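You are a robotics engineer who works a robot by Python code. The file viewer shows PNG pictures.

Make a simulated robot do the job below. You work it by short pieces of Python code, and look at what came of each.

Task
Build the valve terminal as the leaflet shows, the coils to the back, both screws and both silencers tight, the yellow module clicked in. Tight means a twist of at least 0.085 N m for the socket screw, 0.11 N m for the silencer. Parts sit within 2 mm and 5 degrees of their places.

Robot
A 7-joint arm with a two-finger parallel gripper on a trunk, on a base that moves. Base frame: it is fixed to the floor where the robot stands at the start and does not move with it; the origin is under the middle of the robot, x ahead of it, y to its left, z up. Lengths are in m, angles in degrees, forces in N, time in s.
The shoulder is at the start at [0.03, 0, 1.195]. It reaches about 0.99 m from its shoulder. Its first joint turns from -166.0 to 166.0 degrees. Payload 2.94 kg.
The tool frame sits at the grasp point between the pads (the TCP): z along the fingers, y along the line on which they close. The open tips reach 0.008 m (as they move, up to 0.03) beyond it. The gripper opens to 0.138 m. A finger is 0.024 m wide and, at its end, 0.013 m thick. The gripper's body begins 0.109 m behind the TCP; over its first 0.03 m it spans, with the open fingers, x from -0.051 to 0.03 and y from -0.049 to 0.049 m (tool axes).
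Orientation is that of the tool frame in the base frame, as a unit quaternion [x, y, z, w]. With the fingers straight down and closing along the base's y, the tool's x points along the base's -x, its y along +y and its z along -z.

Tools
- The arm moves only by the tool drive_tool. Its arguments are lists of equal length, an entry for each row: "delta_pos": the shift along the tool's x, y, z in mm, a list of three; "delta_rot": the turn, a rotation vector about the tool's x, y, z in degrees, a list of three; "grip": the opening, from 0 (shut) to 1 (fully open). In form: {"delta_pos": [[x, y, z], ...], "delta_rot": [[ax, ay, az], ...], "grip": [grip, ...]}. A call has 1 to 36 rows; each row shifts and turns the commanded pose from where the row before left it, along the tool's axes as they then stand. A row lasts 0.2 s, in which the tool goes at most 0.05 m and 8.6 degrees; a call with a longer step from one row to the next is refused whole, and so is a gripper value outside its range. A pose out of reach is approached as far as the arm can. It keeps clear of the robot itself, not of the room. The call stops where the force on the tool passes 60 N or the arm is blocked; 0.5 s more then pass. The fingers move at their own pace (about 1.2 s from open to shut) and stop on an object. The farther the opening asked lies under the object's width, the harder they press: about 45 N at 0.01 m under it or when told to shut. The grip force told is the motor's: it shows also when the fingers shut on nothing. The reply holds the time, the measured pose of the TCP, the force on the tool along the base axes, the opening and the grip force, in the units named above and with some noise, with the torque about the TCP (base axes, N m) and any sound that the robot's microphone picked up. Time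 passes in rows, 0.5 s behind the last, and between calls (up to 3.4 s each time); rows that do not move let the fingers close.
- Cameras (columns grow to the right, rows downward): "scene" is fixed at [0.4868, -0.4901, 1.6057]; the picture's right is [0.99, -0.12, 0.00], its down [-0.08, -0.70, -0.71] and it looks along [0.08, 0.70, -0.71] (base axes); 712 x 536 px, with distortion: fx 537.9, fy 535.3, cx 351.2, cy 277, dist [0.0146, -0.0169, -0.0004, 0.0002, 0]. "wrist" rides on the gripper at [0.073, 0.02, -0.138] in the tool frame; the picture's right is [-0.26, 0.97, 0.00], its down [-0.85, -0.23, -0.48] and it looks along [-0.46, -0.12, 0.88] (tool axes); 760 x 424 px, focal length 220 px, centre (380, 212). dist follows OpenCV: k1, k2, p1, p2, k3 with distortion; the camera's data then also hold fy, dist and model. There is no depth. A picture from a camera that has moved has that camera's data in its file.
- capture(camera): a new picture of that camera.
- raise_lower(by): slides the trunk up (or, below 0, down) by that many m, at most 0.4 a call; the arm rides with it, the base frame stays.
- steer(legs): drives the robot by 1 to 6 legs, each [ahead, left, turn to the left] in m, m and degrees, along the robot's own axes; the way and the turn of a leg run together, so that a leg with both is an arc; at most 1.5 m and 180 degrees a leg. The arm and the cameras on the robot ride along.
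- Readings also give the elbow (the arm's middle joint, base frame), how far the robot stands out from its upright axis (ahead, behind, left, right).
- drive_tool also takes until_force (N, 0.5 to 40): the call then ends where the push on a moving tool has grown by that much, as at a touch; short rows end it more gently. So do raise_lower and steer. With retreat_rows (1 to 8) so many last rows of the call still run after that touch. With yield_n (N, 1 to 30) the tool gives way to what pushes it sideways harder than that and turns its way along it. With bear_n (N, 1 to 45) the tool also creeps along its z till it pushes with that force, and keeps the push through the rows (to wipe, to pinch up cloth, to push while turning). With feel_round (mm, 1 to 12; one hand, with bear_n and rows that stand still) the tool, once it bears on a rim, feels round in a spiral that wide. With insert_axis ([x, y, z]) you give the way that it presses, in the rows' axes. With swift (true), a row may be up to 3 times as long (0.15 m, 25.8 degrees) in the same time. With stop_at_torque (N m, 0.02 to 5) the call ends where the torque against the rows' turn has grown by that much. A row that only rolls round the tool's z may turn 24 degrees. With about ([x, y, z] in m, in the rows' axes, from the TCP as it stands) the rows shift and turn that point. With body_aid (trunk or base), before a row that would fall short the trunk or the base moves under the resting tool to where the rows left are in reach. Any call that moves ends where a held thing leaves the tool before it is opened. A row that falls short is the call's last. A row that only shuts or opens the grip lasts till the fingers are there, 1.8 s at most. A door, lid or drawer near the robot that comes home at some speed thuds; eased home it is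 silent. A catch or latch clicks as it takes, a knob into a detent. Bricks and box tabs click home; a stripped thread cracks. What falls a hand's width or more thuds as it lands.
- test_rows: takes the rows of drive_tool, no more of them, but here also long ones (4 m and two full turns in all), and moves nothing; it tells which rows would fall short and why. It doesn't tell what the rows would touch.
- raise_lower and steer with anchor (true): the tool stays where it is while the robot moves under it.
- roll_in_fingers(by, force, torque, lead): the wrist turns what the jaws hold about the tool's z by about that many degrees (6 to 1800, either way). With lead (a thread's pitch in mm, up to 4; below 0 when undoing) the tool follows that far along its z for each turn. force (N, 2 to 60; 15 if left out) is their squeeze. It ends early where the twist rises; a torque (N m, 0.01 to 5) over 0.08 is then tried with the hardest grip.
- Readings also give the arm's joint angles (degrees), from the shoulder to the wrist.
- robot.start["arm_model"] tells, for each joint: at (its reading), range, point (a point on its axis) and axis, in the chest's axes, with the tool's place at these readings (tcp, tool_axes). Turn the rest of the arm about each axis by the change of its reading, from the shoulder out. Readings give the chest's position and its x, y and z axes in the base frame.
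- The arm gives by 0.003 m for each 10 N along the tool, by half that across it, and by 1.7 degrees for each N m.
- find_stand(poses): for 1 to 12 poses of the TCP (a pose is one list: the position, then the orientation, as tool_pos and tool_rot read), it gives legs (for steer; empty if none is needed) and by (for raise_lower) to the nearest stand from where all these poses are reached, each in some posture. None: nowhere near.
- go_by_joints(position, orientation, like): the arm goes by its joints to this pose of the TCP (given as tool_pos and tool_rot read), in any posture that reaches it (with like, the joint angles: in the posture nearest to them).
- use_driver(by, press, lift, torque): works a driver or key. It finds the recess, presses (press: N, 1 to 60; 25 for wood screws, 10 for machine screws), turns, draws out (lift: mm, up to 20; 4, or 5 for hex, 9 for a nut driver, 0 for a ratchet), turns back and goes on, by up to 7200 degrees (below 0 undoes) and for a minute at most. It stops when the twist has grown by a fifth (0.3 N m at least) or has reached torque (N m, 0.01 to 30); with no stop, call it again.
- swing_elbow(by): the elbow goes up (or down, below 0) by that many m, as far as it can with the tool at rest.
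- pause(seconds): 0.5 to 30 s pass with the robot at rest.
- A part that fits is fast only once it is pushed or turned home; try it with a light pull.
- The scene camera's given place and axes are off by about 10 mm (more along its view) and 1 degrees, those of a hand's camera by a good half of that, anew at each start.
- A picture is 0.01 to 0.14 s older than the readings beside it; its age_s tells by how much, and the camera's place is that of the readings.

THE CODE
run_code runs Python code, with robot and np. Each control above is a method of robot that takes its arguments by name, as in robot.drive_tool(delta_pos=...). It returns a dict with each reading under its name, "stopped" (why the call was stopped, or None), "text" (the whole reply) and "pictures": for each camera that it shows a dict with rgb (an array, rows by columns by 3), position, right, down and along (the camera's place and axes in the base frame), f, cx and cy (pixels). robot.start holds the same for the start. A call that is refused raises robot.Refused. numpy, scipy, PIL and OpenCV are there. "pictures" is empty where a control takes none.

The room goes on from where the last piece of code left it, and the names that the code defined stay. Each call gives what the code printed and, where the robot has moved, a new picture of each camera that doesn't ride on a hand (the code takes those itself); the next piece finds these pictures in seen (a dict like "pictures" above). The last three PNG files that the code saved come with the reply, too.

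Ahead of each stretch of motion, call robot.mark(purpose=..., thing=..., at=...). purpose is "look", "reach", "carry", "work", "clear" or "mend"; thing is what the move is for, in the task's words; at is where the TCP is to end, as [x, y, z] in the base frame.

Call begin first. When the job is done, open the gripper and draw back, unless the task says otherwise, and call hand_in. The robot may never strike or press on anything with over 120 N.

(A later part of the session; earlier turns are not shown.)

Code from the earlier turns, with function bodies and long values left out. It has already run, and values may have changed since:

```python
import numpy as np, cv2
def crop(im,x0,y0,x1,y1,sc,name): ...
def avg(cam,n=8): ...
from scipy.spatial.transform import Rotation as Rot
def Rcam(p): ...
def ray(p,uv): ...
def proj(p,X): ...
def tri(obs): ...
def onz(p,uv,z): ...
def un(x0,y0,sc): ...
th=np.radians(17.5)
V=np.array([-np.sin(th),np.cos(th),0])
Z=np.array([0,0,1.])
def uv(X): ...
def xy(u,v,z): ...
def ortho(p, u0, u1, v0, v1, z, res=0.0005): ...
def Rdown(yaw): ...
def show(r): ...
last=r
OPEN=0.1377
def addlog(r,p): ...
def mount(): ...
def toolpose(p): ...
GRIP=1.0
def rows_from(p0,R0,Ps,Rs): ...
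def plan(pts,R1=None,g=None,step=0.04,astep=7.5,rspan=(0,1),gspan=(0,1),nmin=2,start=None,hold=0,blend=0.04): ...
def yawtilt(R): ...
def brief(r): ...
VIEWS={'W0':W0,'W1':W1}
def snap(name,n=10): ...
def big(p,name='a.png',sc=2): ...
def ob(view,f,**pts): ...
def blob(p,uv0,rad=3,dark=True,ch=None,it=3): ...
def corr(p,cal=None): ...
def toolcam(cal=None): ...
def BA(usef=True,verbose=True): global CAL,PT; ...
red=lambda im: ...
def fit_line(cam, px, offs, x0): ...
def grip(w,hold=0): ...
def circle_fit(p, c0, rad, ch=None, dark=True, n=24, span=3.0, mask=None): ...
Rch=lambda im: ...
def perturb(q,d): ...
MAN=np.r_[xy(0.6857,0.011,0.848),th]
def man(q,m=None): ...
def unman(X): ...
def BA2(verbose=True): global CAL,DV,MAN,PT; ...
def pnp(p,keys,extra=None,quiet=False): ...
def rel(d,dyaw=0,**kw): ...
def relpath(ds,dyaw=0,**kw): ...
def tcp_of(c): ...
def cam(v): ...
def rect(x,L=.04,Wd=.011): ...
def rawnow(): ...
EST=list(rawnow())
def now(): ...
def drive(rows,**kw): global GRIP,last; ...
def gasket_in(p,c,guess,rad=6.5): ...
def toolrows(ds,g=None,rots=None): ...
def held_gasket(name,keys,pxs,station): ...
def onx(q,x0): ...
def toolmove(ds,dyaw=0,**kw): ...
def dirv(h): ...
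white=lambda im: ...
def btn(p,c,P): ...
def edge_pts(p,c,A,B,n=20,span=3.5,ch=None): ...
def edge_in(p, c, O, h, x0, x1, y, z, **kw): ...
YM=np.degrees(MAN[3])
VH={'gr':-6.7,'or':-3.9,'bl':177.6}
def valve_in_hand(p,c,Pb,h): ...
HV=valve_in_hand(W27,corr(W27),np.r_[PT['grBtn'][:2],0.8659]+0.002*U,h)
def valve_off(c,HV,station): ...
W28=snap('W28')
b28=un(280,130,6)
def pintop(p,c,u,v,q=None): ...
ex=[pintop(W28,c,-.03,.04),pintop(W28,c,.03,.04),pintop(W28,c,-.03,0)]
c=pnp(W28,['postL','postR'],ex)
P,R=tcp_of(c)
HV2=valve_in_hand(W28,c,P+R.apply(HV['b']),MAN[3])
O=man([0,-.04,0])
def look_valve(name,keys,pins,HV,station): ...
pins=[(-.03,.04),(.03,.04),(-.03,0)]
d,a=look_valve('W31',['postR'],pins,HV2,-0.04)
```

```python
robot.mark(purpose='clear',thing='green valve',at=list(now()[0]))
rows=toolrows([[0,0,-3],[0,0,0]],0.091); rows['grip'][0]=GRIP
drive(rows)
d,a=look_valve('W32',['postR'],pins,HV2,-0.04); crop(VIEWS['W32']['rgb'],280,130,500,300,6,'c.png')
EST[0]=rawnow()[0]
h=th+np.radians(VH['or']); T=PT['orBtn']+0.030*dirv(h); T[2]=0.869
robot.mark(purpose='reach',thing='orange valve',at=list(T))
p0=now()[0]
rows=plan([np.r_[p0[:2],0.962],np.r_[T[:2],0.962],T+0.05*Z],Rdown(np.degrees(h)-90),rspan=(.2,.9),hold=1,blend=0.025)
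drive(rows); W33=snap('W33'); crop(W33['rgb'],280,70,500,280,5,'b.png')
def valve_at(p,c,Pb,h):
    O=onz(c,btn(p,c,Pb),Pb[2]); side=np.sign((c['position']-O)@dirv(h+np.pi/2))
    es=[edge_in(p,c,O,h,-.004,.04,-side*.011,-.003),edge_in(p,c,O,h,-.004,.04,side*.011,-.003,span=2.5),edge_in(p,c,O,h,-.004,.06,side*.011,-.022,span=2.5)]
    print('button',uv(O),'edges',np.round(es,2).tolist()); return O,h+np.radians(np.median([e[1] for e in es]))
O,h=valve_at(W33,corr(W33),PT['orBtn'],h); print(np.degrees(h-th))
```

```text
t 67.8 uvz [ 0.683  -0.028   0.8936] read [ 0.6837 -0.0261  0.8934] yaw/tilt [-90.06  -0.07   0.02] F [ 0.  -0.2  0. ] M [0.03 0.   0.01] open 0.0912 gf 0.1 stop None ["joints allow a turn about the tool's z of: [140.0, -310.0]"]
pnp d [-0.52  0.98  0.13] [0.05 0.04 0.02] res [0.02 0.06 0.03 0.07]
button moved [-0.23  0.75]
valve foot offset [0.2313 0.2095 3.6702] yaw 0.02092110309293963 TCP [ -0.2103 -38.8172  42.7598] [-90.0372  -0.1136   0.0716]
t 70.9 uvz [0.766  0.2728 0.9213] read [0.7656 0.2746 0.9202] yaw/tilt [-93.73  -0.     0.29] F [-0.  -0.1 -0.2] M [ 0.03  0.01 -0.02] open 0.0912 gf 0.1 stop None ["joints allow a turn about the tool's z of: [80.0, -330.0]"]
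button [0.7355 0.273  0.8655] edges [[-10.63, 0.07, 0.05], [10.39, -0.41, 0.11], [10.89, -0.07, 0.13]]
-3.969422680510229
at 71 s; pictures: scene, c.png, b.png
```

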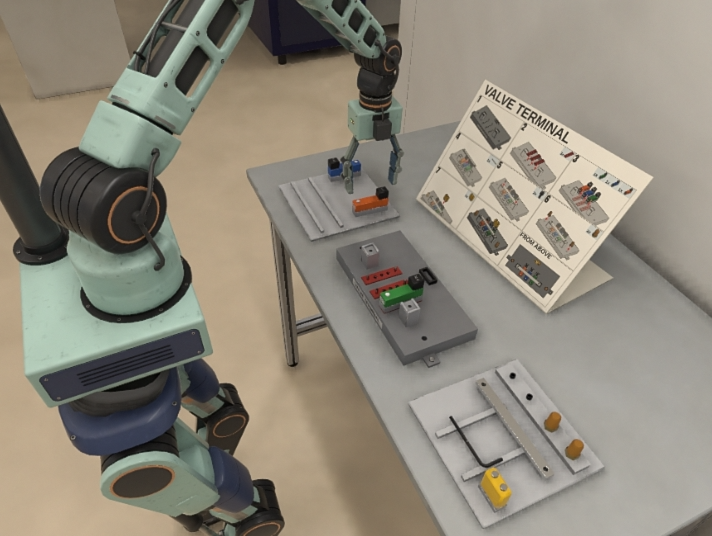

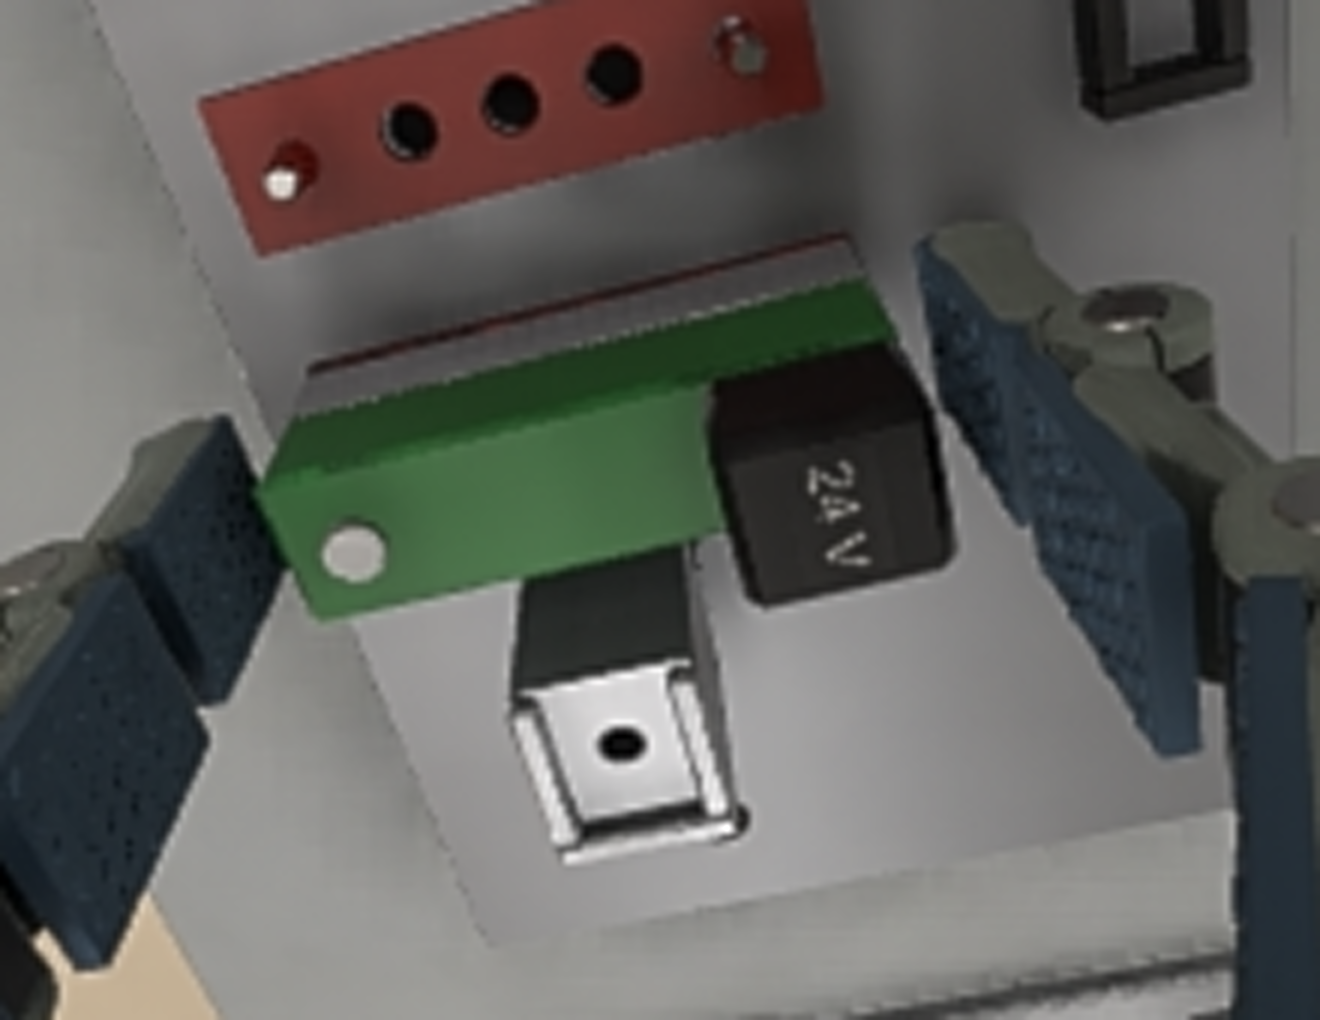

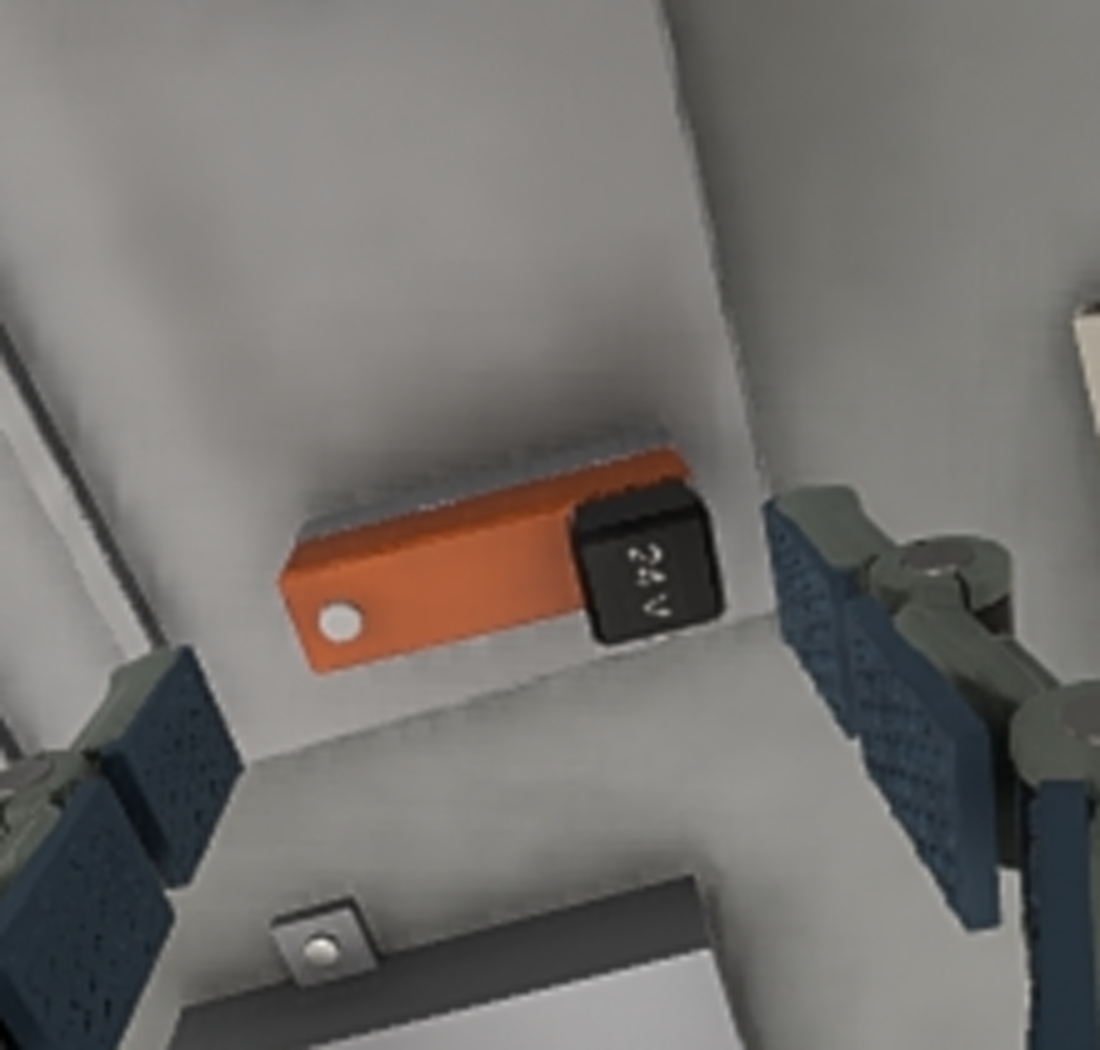

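```python
T=O+0.030*dirv(h); T[2]=0.869
P,R=tcp_of(corr(W33))
drive(plan([T+0.04*Z,T],Rdown(np.degrees(h)-90),start=(P,EST[1]),step=0.02,rspan=(0,.3),blend=.005))
grip(0.072)
W34=snap('W34'); crop(W34['rgb'],280,130,500,300,5,'c.png')
HV=valve_in_hand(W34,corr(W34),np.r_[O[:2],0.8657],h)
assert abs(last['opening']-0.08)<0.001
T=man([0.001,0.040-HV['b'][0]-0.0005,0.020+0.036+HV['b'][2]])
robot.mark(purpose='carry',thing='orange valve',at=list(man([0,0.04,0.043])))
p0=now()[0]
drive(plan([np.r_[p0[:2],0.962],np.r_[T[:2],0.962],T],Rdown(YM-90+.2),rspan=(.15,.8),hold=1,blend=0.025))
W35=snap('W35'); big(W35); crop(W35['rgb'],280,130,500,300,6,'b.png')
```

```text
t 72.1 uvz [0.7668 0.2682 0.8673] read [0.766  0.271  0.8661] yaw/tilt [-94.11  -0.07   0.16] F [-0.4  0.   0.2] M [-0.02  0.02 -0.01] open 0.0912 gf 0.0 stop None ["joints allow a turn about the tool's z of: [90.0, -330.0]"]
t 73.1 uvz [0.7666 0.2683 0.8676] read [0.7659 0.271  0.8664] yaw/tilt [-94.1   -0.08   0.15] F [-0.8  0.6 -0.3] M [ 0.02 -0.07 -0.02] open 0.08 gf 26.2 stop None ['mean force: [0.09, -0.19, -0.13]', "joints allow a turn about the tool's z of: [90.0, -330.0]"]
edges [[-9.91, 0.05, 0.07], [11.57, 0.32, 0.56], [10.52, 0.33, 0.09]]
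button in tool [  0.5814 -29.7455   1.9086] axis [ 0.0064  1.     -0.0016] up [ 0.0024 -0.0016 -1.    ]
t 75.9 uvz [0.6832 0.0517 0.9079] read [0.682  0.0539 0.909 ] yaw/tilt [-90.09  -0.01  -0.15] F [-0.2 -1.1 -1.2] M [ 0.01 -0.03 -0.01] open 0.08 gf 26.1 stop None ["joints allow a turn about the tool's z of: [130.0, -320.0]"]
at 76 s; pictures: scene, c.png, a.png, b.png
```

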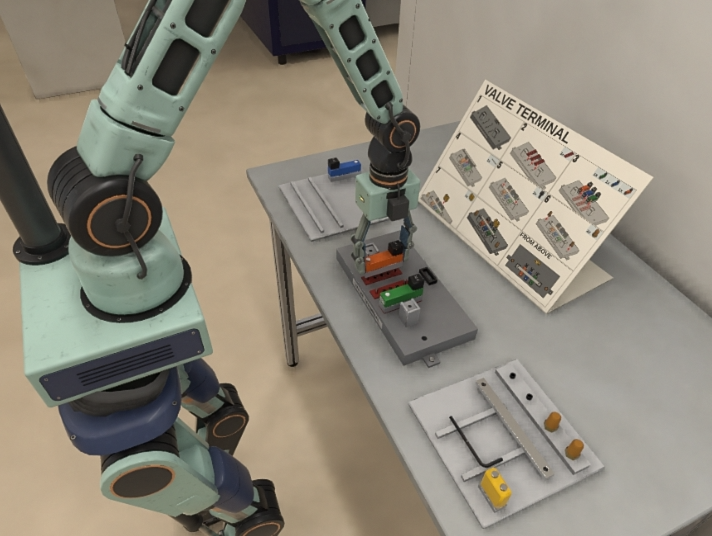

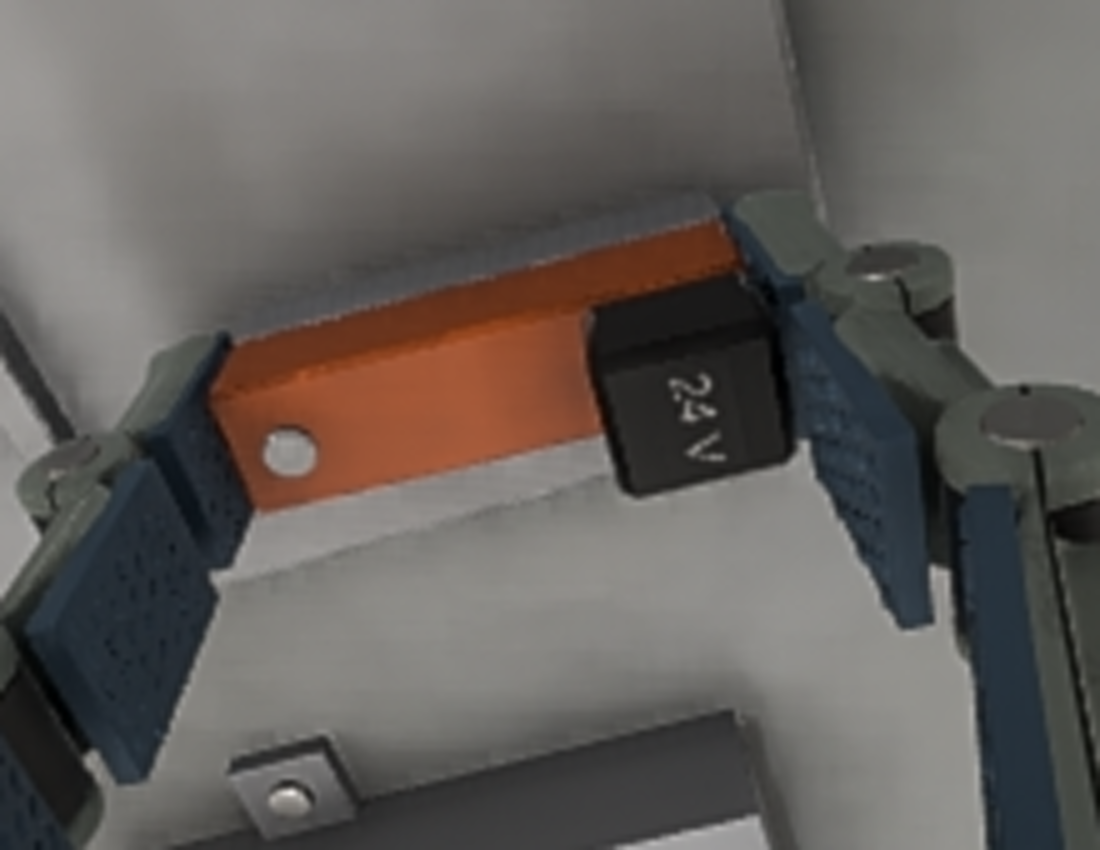

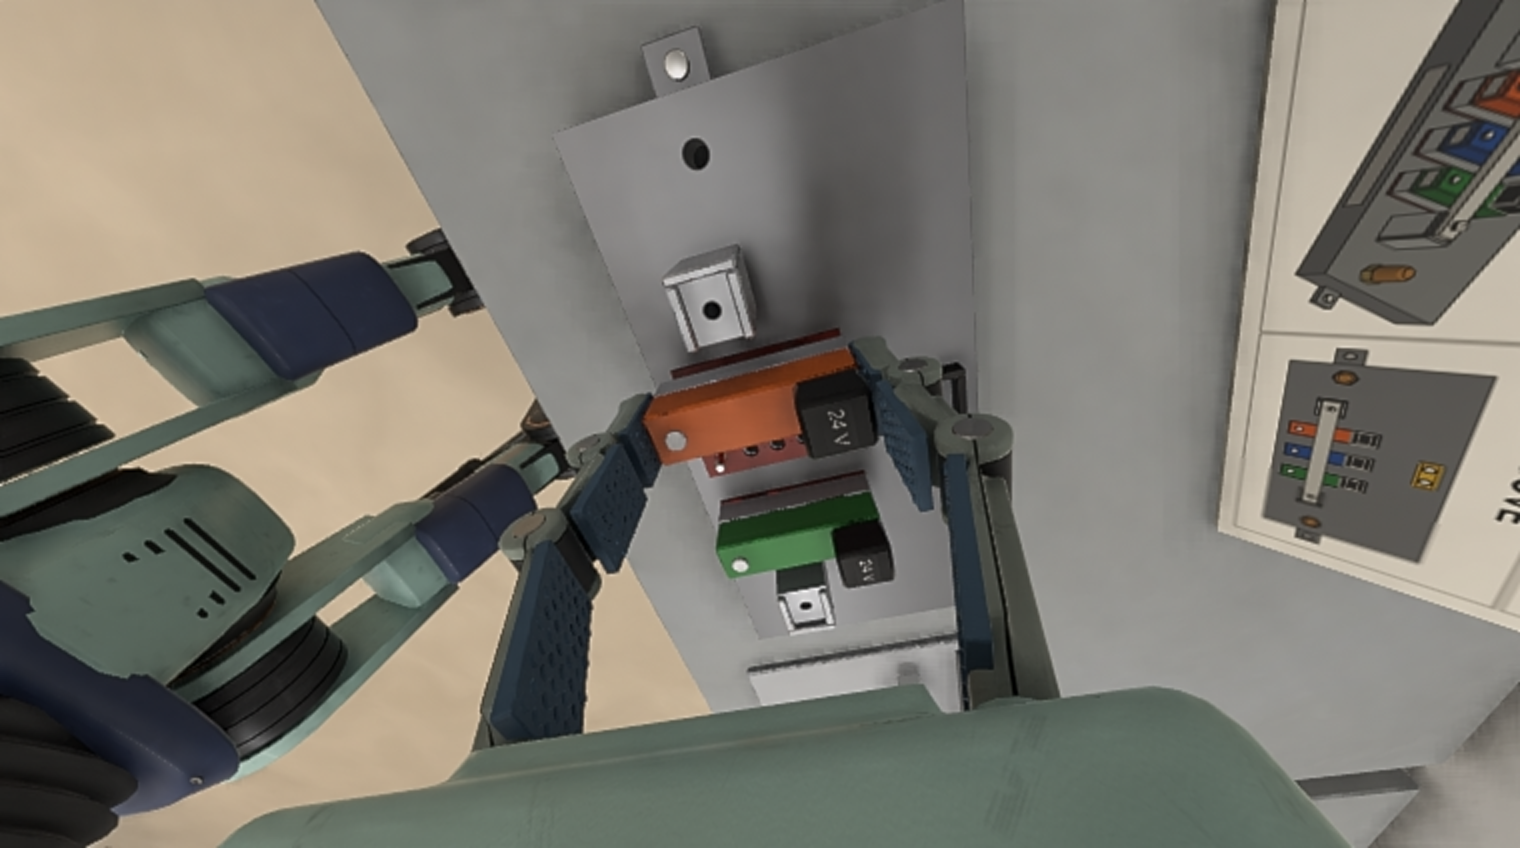

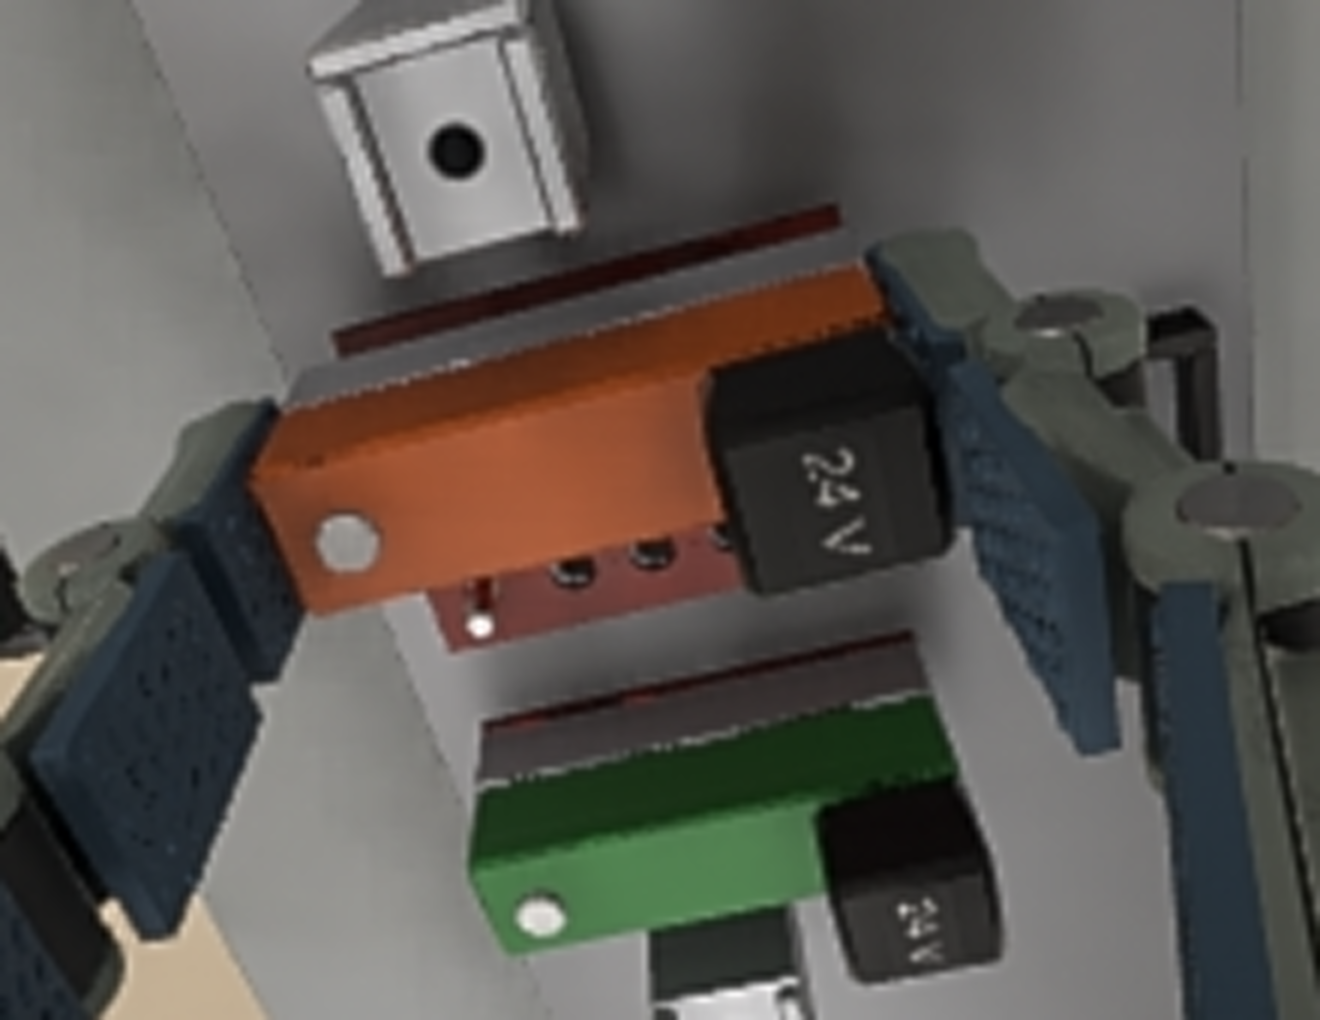

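```python
W32=VIEWS['W32']; c=pnp(W32,['postR'],quiet=True); c32=pnp(W32,['postR'],[pintop(W32,c,*k) for k in pins])
c=pnp(W35,['postR','postL','silL']); c35=pnp(W35,['postR','postL','silL'],[pintop(W35,c,-.03,0)])
Pg=man([-.03,-.04,.040])
X,e=tri([(c32,btn(W32,c32,Pg)),(c35,btn(W35,c35,Pg))]); print('green button',unman(X)*1e3,e); GBTN=X
for nm,y,z,x0,x1 in (('far top',-.011,.037,-.03,.0),('colour line',.011,.017,-.03,.03),('foot',.011,.003,-.03,.03)):
    print(nm,edge_in(W32,c32,man([0,-.04,0]),MAN[3],x0,x1,y,z,span=2),edge_in(W35,c35,man([0,-.04,0]),MAN[3],x0,x1,y,z,span=2))
P,R=tcp_of(c35); HV3=valve_in_hand(W35,c35,P+R.apply(HV['b']),MAN[3]); print(HV3['q']-HV['q']); HV3['up']=HV['up']
valve_off(c35,HV,0.04); d,a=valve_off(c35,HV3,0.04)
print('bottom edge',edge_in(W35,c35,man([0,.04,0])+d[1]*1e-3*V,MAN[3],-.025,.03,.011,d[2]*1e-3,span=2))
```

```text
pnp d [-0.52  0.98  0.13] [0.05 0.04 0.02] res [0.02 0.06 0.03 0.07]
pnp d [-0.37  1.48  1.01] [ 0.05  0.02 -0.11] res [0.03 0.02 0.03]
pnp d [-0.36  1.47  1.04] [ 0.05  0.03 -0.11] res [0.05 0.01 0.03 0.16]
green button [-30.2266 -40.4921  39.6649] [np.float64(0.10843167195720434), np.float64(0.08297413728074568)]
far top [-10.5286   0.0577   0.0565] [-10.087   -0.1916   0.1056]
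colour line [10.1254  0.3816  0.0503] [9.5619 0.5717 0.1976]
foot [10.7605  0.3328  0.0343] [13.1874  0.0696  0.0768]
edges [[-10.08, 0.24, 0.1], [11.33, 0.69, 0.11], [10.09, 0.71, 0.08]]
button in tool [  0.8355 -29.6587   1.9081] axis [ 0.0067  1.     -0.0006] up [-0.0017 -0.0006 -1.    ]
[-0.0092 -0.3158]
valve foot offset [-0.1991  2.0176 20.0962] yaw 0.527766256419093 TCP [-0.4871 41.3989 57.958 ] [-90.2004  -0.0339  -0.1   ]
valve foot offset [-0.1131  2.2817 20.0662] yaw 0.5463294157359687 TCP [-0.4871 41.3989 57.958 ] [-90.2004  -0.0339  -0.1   ]
bottom edge [10.8999  0.5807  0.0304]
at 76 s; pictures: none, as the robot has not moved
```

```python
drive(rel([0.2,-1.7,-3.0],-0.5,step=0.004,hold=1))
keys=['postL','postR','silL']
d,a=look_valve('W36',keys,[(-.03,0)],HV3,0.04); d[1]-=0.55
if np.hypot(*d[:2])<1.2:
    drive(relpath([[-.7*d[0],-.7*d[1],-1.2],[-.7*d[0],-.7*d[1],-d[2]+2.5]],-a*.7,step=0.003,rspan=(0,.2),blend=0.001),until_force=5)
    d,a=look_valve('W37',keys,[(-.03,0)],HV3,0.04)
```

```text
t 76.5 uvz [0.6828 0.0509 0.9069] read [0.6837 0.0521 0.9068] yaw/tilt [-90.7    0.08  -0.23] F [ 0.8 -0.2 -1.4] M [-0.02  0.03  0.01] open 0.08 gf 26.2 stop None ["joints allow a turn about the tool's z of: [130.0, -320.0]"]
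pnp d [ 0.31 -0.02 -0.32] [ 0.17 -0.   -0.02] res [0.08 0.06 0.05 0.18]
button moved [ 0.   -0.02]
valve foot offset [ 0.3946  0.2148 17.5157] yaw 0.025905117195207432 TCP [-0.0644 39.307  55.406 ] [-90.7209   0.0821  -0.0575]
t 78.3 uvz [0.6835 0.0508 0.8932] read [0.6832 0.0516 0.8909] yaw/tilt [-90.59   0.01  -0.14] F [-0.  -0.1  3.2] M [ 0.04 -0.    0.  ] open 0.08 gf 26.4 stop None ["joints allow a turn about the tool's z of: [130.0, -320.0]"]
pnp d [-0.49  0.81 -0.32] [ 0.11  0.05 -0.11] res [0.04 0.06 0.02 0.22]
button moved [-0.04  0.12]
valve foot offset [-0.0019  0.8701  3.9341] yaw 0.04304425170123344 TCP [-0.3767 39.9464 41.825 ] [-90.7037  -0.0447  -0.0329]
at 78 s; pictures: scene, b.png
```

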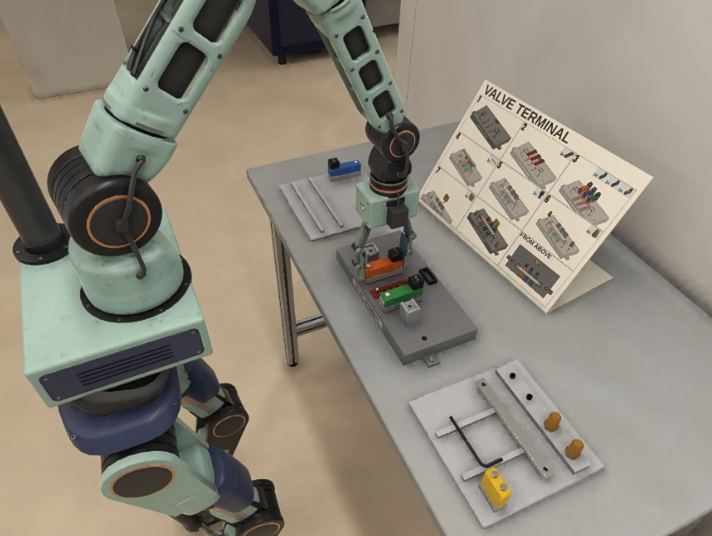

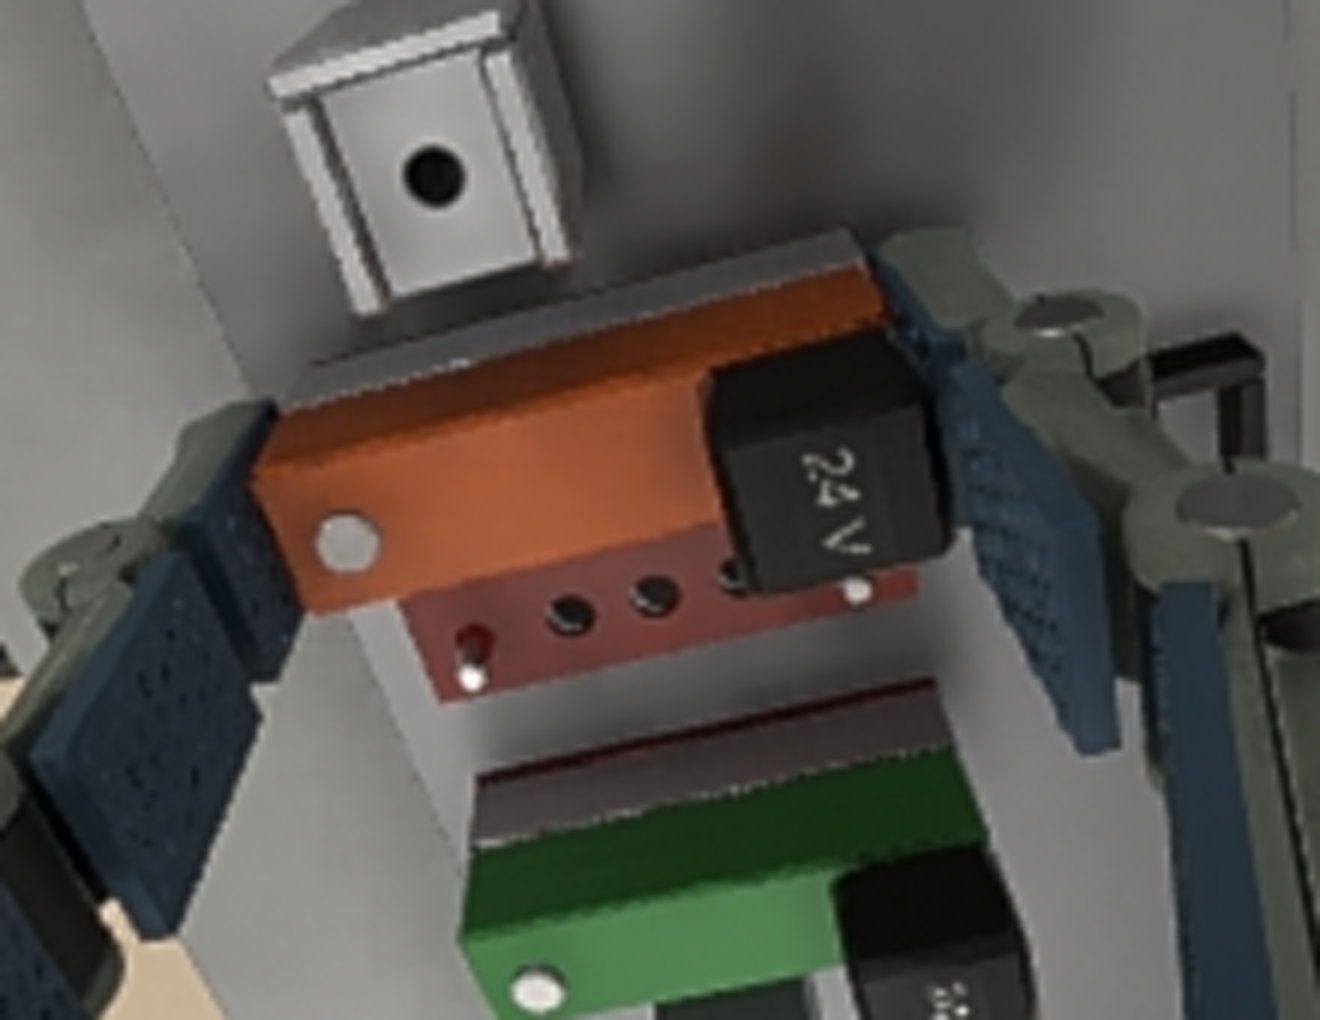

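```python
robot.mark(purpose='clear',thing='orange valve',at=list(now()[0]))
rows=toolrows([[0,0,-1.2],[0,0,0]],0.091); rows['grip'][0]=0.081/OPEN
drive(rows)
W38=snap('W38')
h=th+np.radians(VH['bl']); T=PT['blBtn']+0.030*dirv(h); T[2]=0.869
robot.mark(purpose='reach',thing='blue valve',at=list(T))
p0=now()[0]
rows=plan([np.r_[p0[:2],0.962],np.r_[T[:2],0.955],T+0.05*Z],Rdown(np.degrees(h)-270),rspan=(.2,.9),hold=1,blend=0.025)
drive(rows); W39=snap('W39'); crop(W39['rgb'],280,70,500,280,5,'b.png')
O,h=valve_at(W39,corr(W39),PT['blBtn'],h); print(np.degrees(h-th))
```

```text
t 79.0 uvz [0.6826 0.0498 0.8917] read [0.682  0.0522 0.8908] yaw/tilt [-90.77   0.03  -0.05] F [ 0.3  0.4 -0.1] M [-0.01 -0.04 -0.01] open 0.091 gf 0.1 stop None ["joints allow a turn about the tool's z of: [130.0, -320.0]"]
t 82.5 uvz [0.7679 0.4212 0.9203] read [0.7688 0.4235 0.9196] yaw/tilt [-92.41   0.2   -0.03] F [ 0.8 -1.1 -0.6] M [ 0.03  0.01 -0.02] open 0.091 gf 0.0 stop None ["joints allow a turn about the tool's z of: [50.0, -330.0]"]
button [0.7982 0.4183 0.8664] edges [[10.59, 0.15, 0.05], [-9.79, 0.03, 0.08], [-10.55, -0.05, 0.08]]
177.62972989479576
at 83 s; pictures: scene, b.png
```

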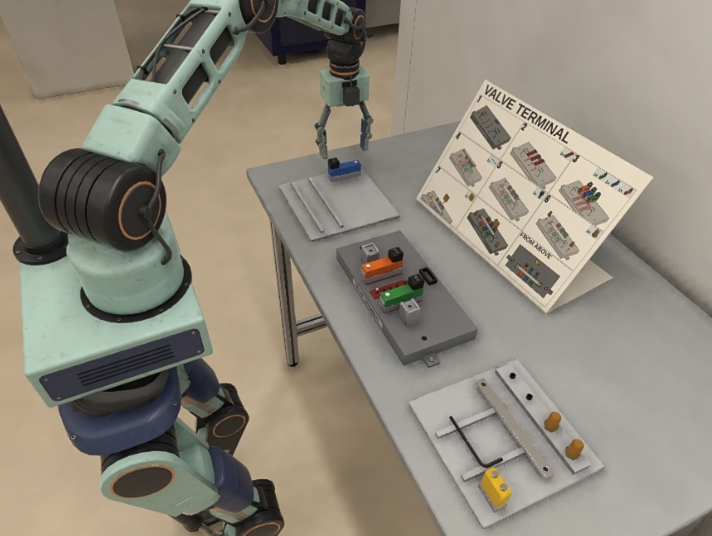

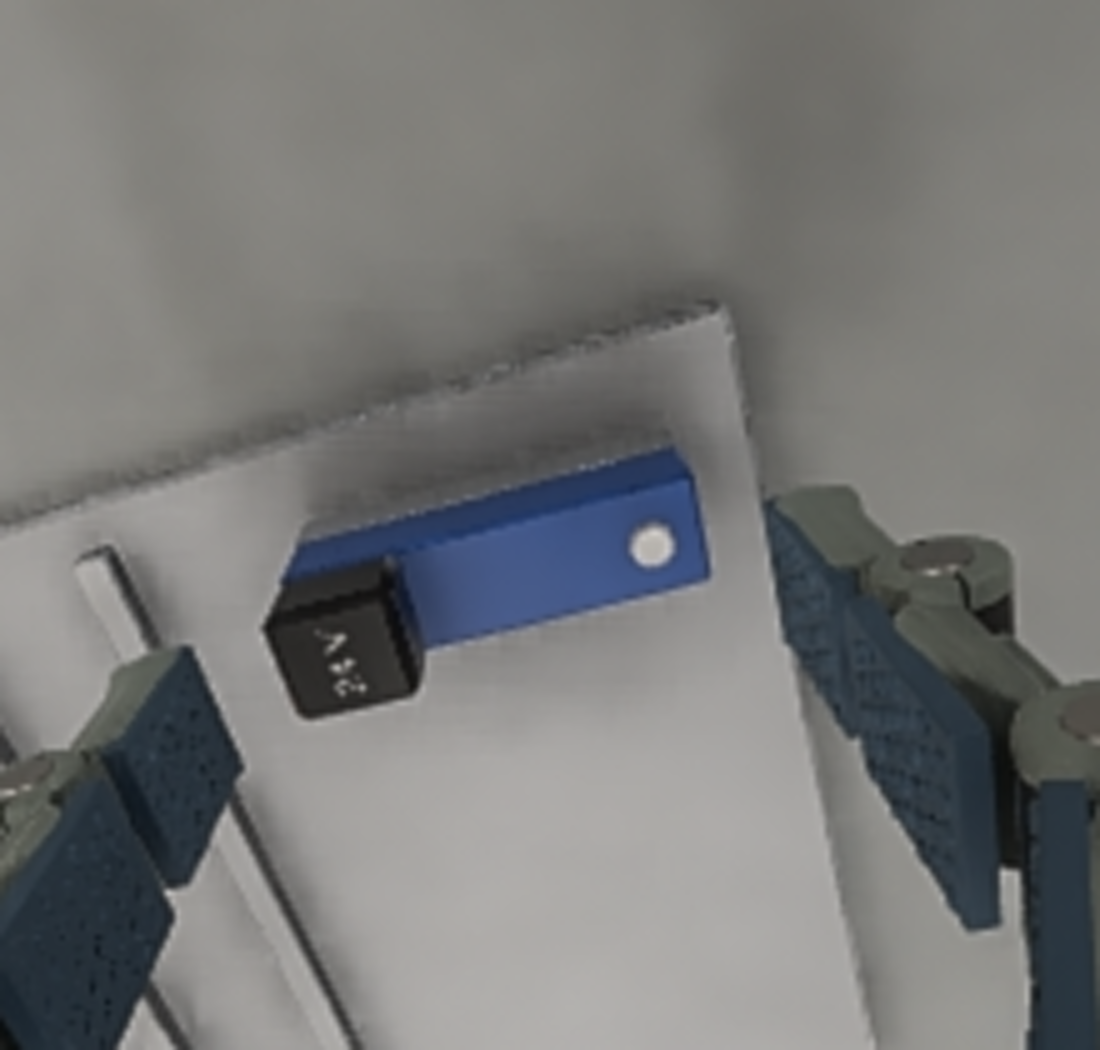

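```python
def plan(pts,R1=None,g=None,step=0.04,astep=8.3,rspan=(0,1),gspan=(0,1),nmin=2,start=None,hold=0,blend=0.04,sense=0):
    p0,R0=start or now()
    R1=R0 if R1 is None else R1
    W=[p0]+[np.asarray(q,float) for q in pts]
    path=[W[0]]
    for i in range(1,len(W)-1):
        a,b,c=W[i-1],W[i],W[i+1]
        la,lc=np.linalg.norm(a-b),np.linalg.norm(c-b)
        A=b+(a-b)*min(blend/la,0.5); Cc=b+(c-b)*min(blend/lc,0.5)
        for t in np.linspace(0,1,12): path.append((1-t)**2*A+2*t*(1-t)*b+t*t*Cc)
    path.append(W[-1]); path=np.array(path)
    s=np.r_[0,np.cumsum(np.linalg.norm(np.diff(path,axis=0),axis=1)+1e-9)]
    rv=(R1*R0.inv()).as_rotvec(); rz=np.zeros(3)
    if sense:
        M=(R1*R0.inv()).as_matrix(); y=np.arctan2(M[1,0],M[0,0])
        if y*sense<0: y+=sense*2*np.pi
        rz=y*Z; rv=(R1*(Rot.from_rotvec(rz)*R0).inv()).as_rotvec()
    ang=np.degrees(np.linalg.norm(rv)+np.linalg.norm(rz))
    g1=GRIP if g is None else g/OPEN
    n=nmin
    while True:
        t=(np.arange(n)+.5)/n; w=np.minimum(1,np.minimum(t,1-t)*n/2.5); f=np.cumsum(w)/w.sum()
        fr=np.clip((f-rspan[0])/(rspan[1]-rspan[0]),0,1)
        if np.diff(np.r_[0,f]).max()*s[-1]<=step and np.diff(np.r_[0,fr]).max()*ang<=astep: break
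        n+=1
    Ps=[np.array([np.interp(x*s[-1],s,path[:,k]) for k in range(3)]) for x in f]
    Rr=[Rot.from_rotvec(rv*x)*Rot.from_rotvec(rz*x)*R0 for x in fr]
    gs=[float(GRIP+(g1-GRIP)*x) for x in np.clip((f-gspan[0])/(gspan[1]-gspan[0]),0,1)]
    dp,dr=rows_from(p0,R0,Ps,Rr)
    for _ in range(hold): dp.append([0,0,0]);dr.append([0,0,0]);gs.append(gs[-1])
    return dict(delta_pos=dp,delta_rot=dr,grip=[min(1,max(0,x)) for x in gs])
T=O+0.030*dirv(h); T[2]=0.869
P,R=tcp_of(corr(W39))
drive(plan([T+0.04*Z,T],Rdown(np.degrees(h)-270),start=(P,EST[1]),step=0.02,rspan=(0,.3),blend=.005))
grip(0.072)
W40=snap('W40'); crop(W40['rgb'],280,130,500,300,5,'c.png')
HV=valve_in_hand(W40,corr(W40),np.r_[O[:2],0.8660],h)
assert abs(last['opening']-0.08)<0.001
T=man([0.0,HV['b'][0],0.021+0.036+HV['b'][2]])
robot.mark(purpose='carry',thing='blue valve',at=list(man([0,0.0,0.043])))
p0=now()[0]
rows=plan([np.r_[p0[:2],0.968],np.r_[T[:2],0.972],T],Rdown(YM+90),rspan=(.05,.84),hold=1,blend=0.025,sense=1)
print(len(rows['grip'])); tr=robot.test_rows(**rows)['text']; print(tr)
if tr.startswith('every'):
    drive(rows)
    W41=snap('W41'); big(W41); crop(W41['rgb'],280,130,500,300,6,'b.png')
```

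```text
t 83.7 uvz [0.7699 0.4192 0.8695] read [0.77   0.4201 0.8693] yaw/tilt [-92.37   0.13  -0.05] F [ 0.5 -0.6 -0.4] M [ 0.02  0.02 -0.02] open 0.091 gf 0.1 stop None ["joints allow a turn about the tool's z of: [50.0, -330.0]"]
t 84.8 uvz [0.7695 0.4194 0.8698] read [0.7696 0.4202 0.8696] yaw/tilt [-92.37   0.06  -0.02] F [-0.1 -1.  -0.3] M [ 0.   -0.05 -0.02] open 0.0801 gf 27.1 stop None ['mean force: [-0.31, -0.57, 0.18]', "joints allow a turn about the tool's z of: [50.0, -330.0]"]
edges [[9.79, 0.14, 0.05], [-10.21, 0.01, 0.04], [-10.62, 0.11, 0.05]]
button in tool [ 0.0712 29.8909  3.8429] axis [-0.0015 -1.     -0.0011] up [-0.0003  0.0011 -1.    ]
32
every row is in reach
t 91.3 uvz [0.682  0.0158 0.9114] read [0.6831 0.0138 0.9093] yaw/tilt [89.47  0.05 -0.17] F [-0.8 -1.2 -2.4] M [-0.03 -0.01  0.01] open 0.0801 gf 27.5 stop None ["joints allow a turn about the tool's z of: [310.0, -140.0]"]
at 91 s; pictures: scene, c.png, a.png, b.png
```

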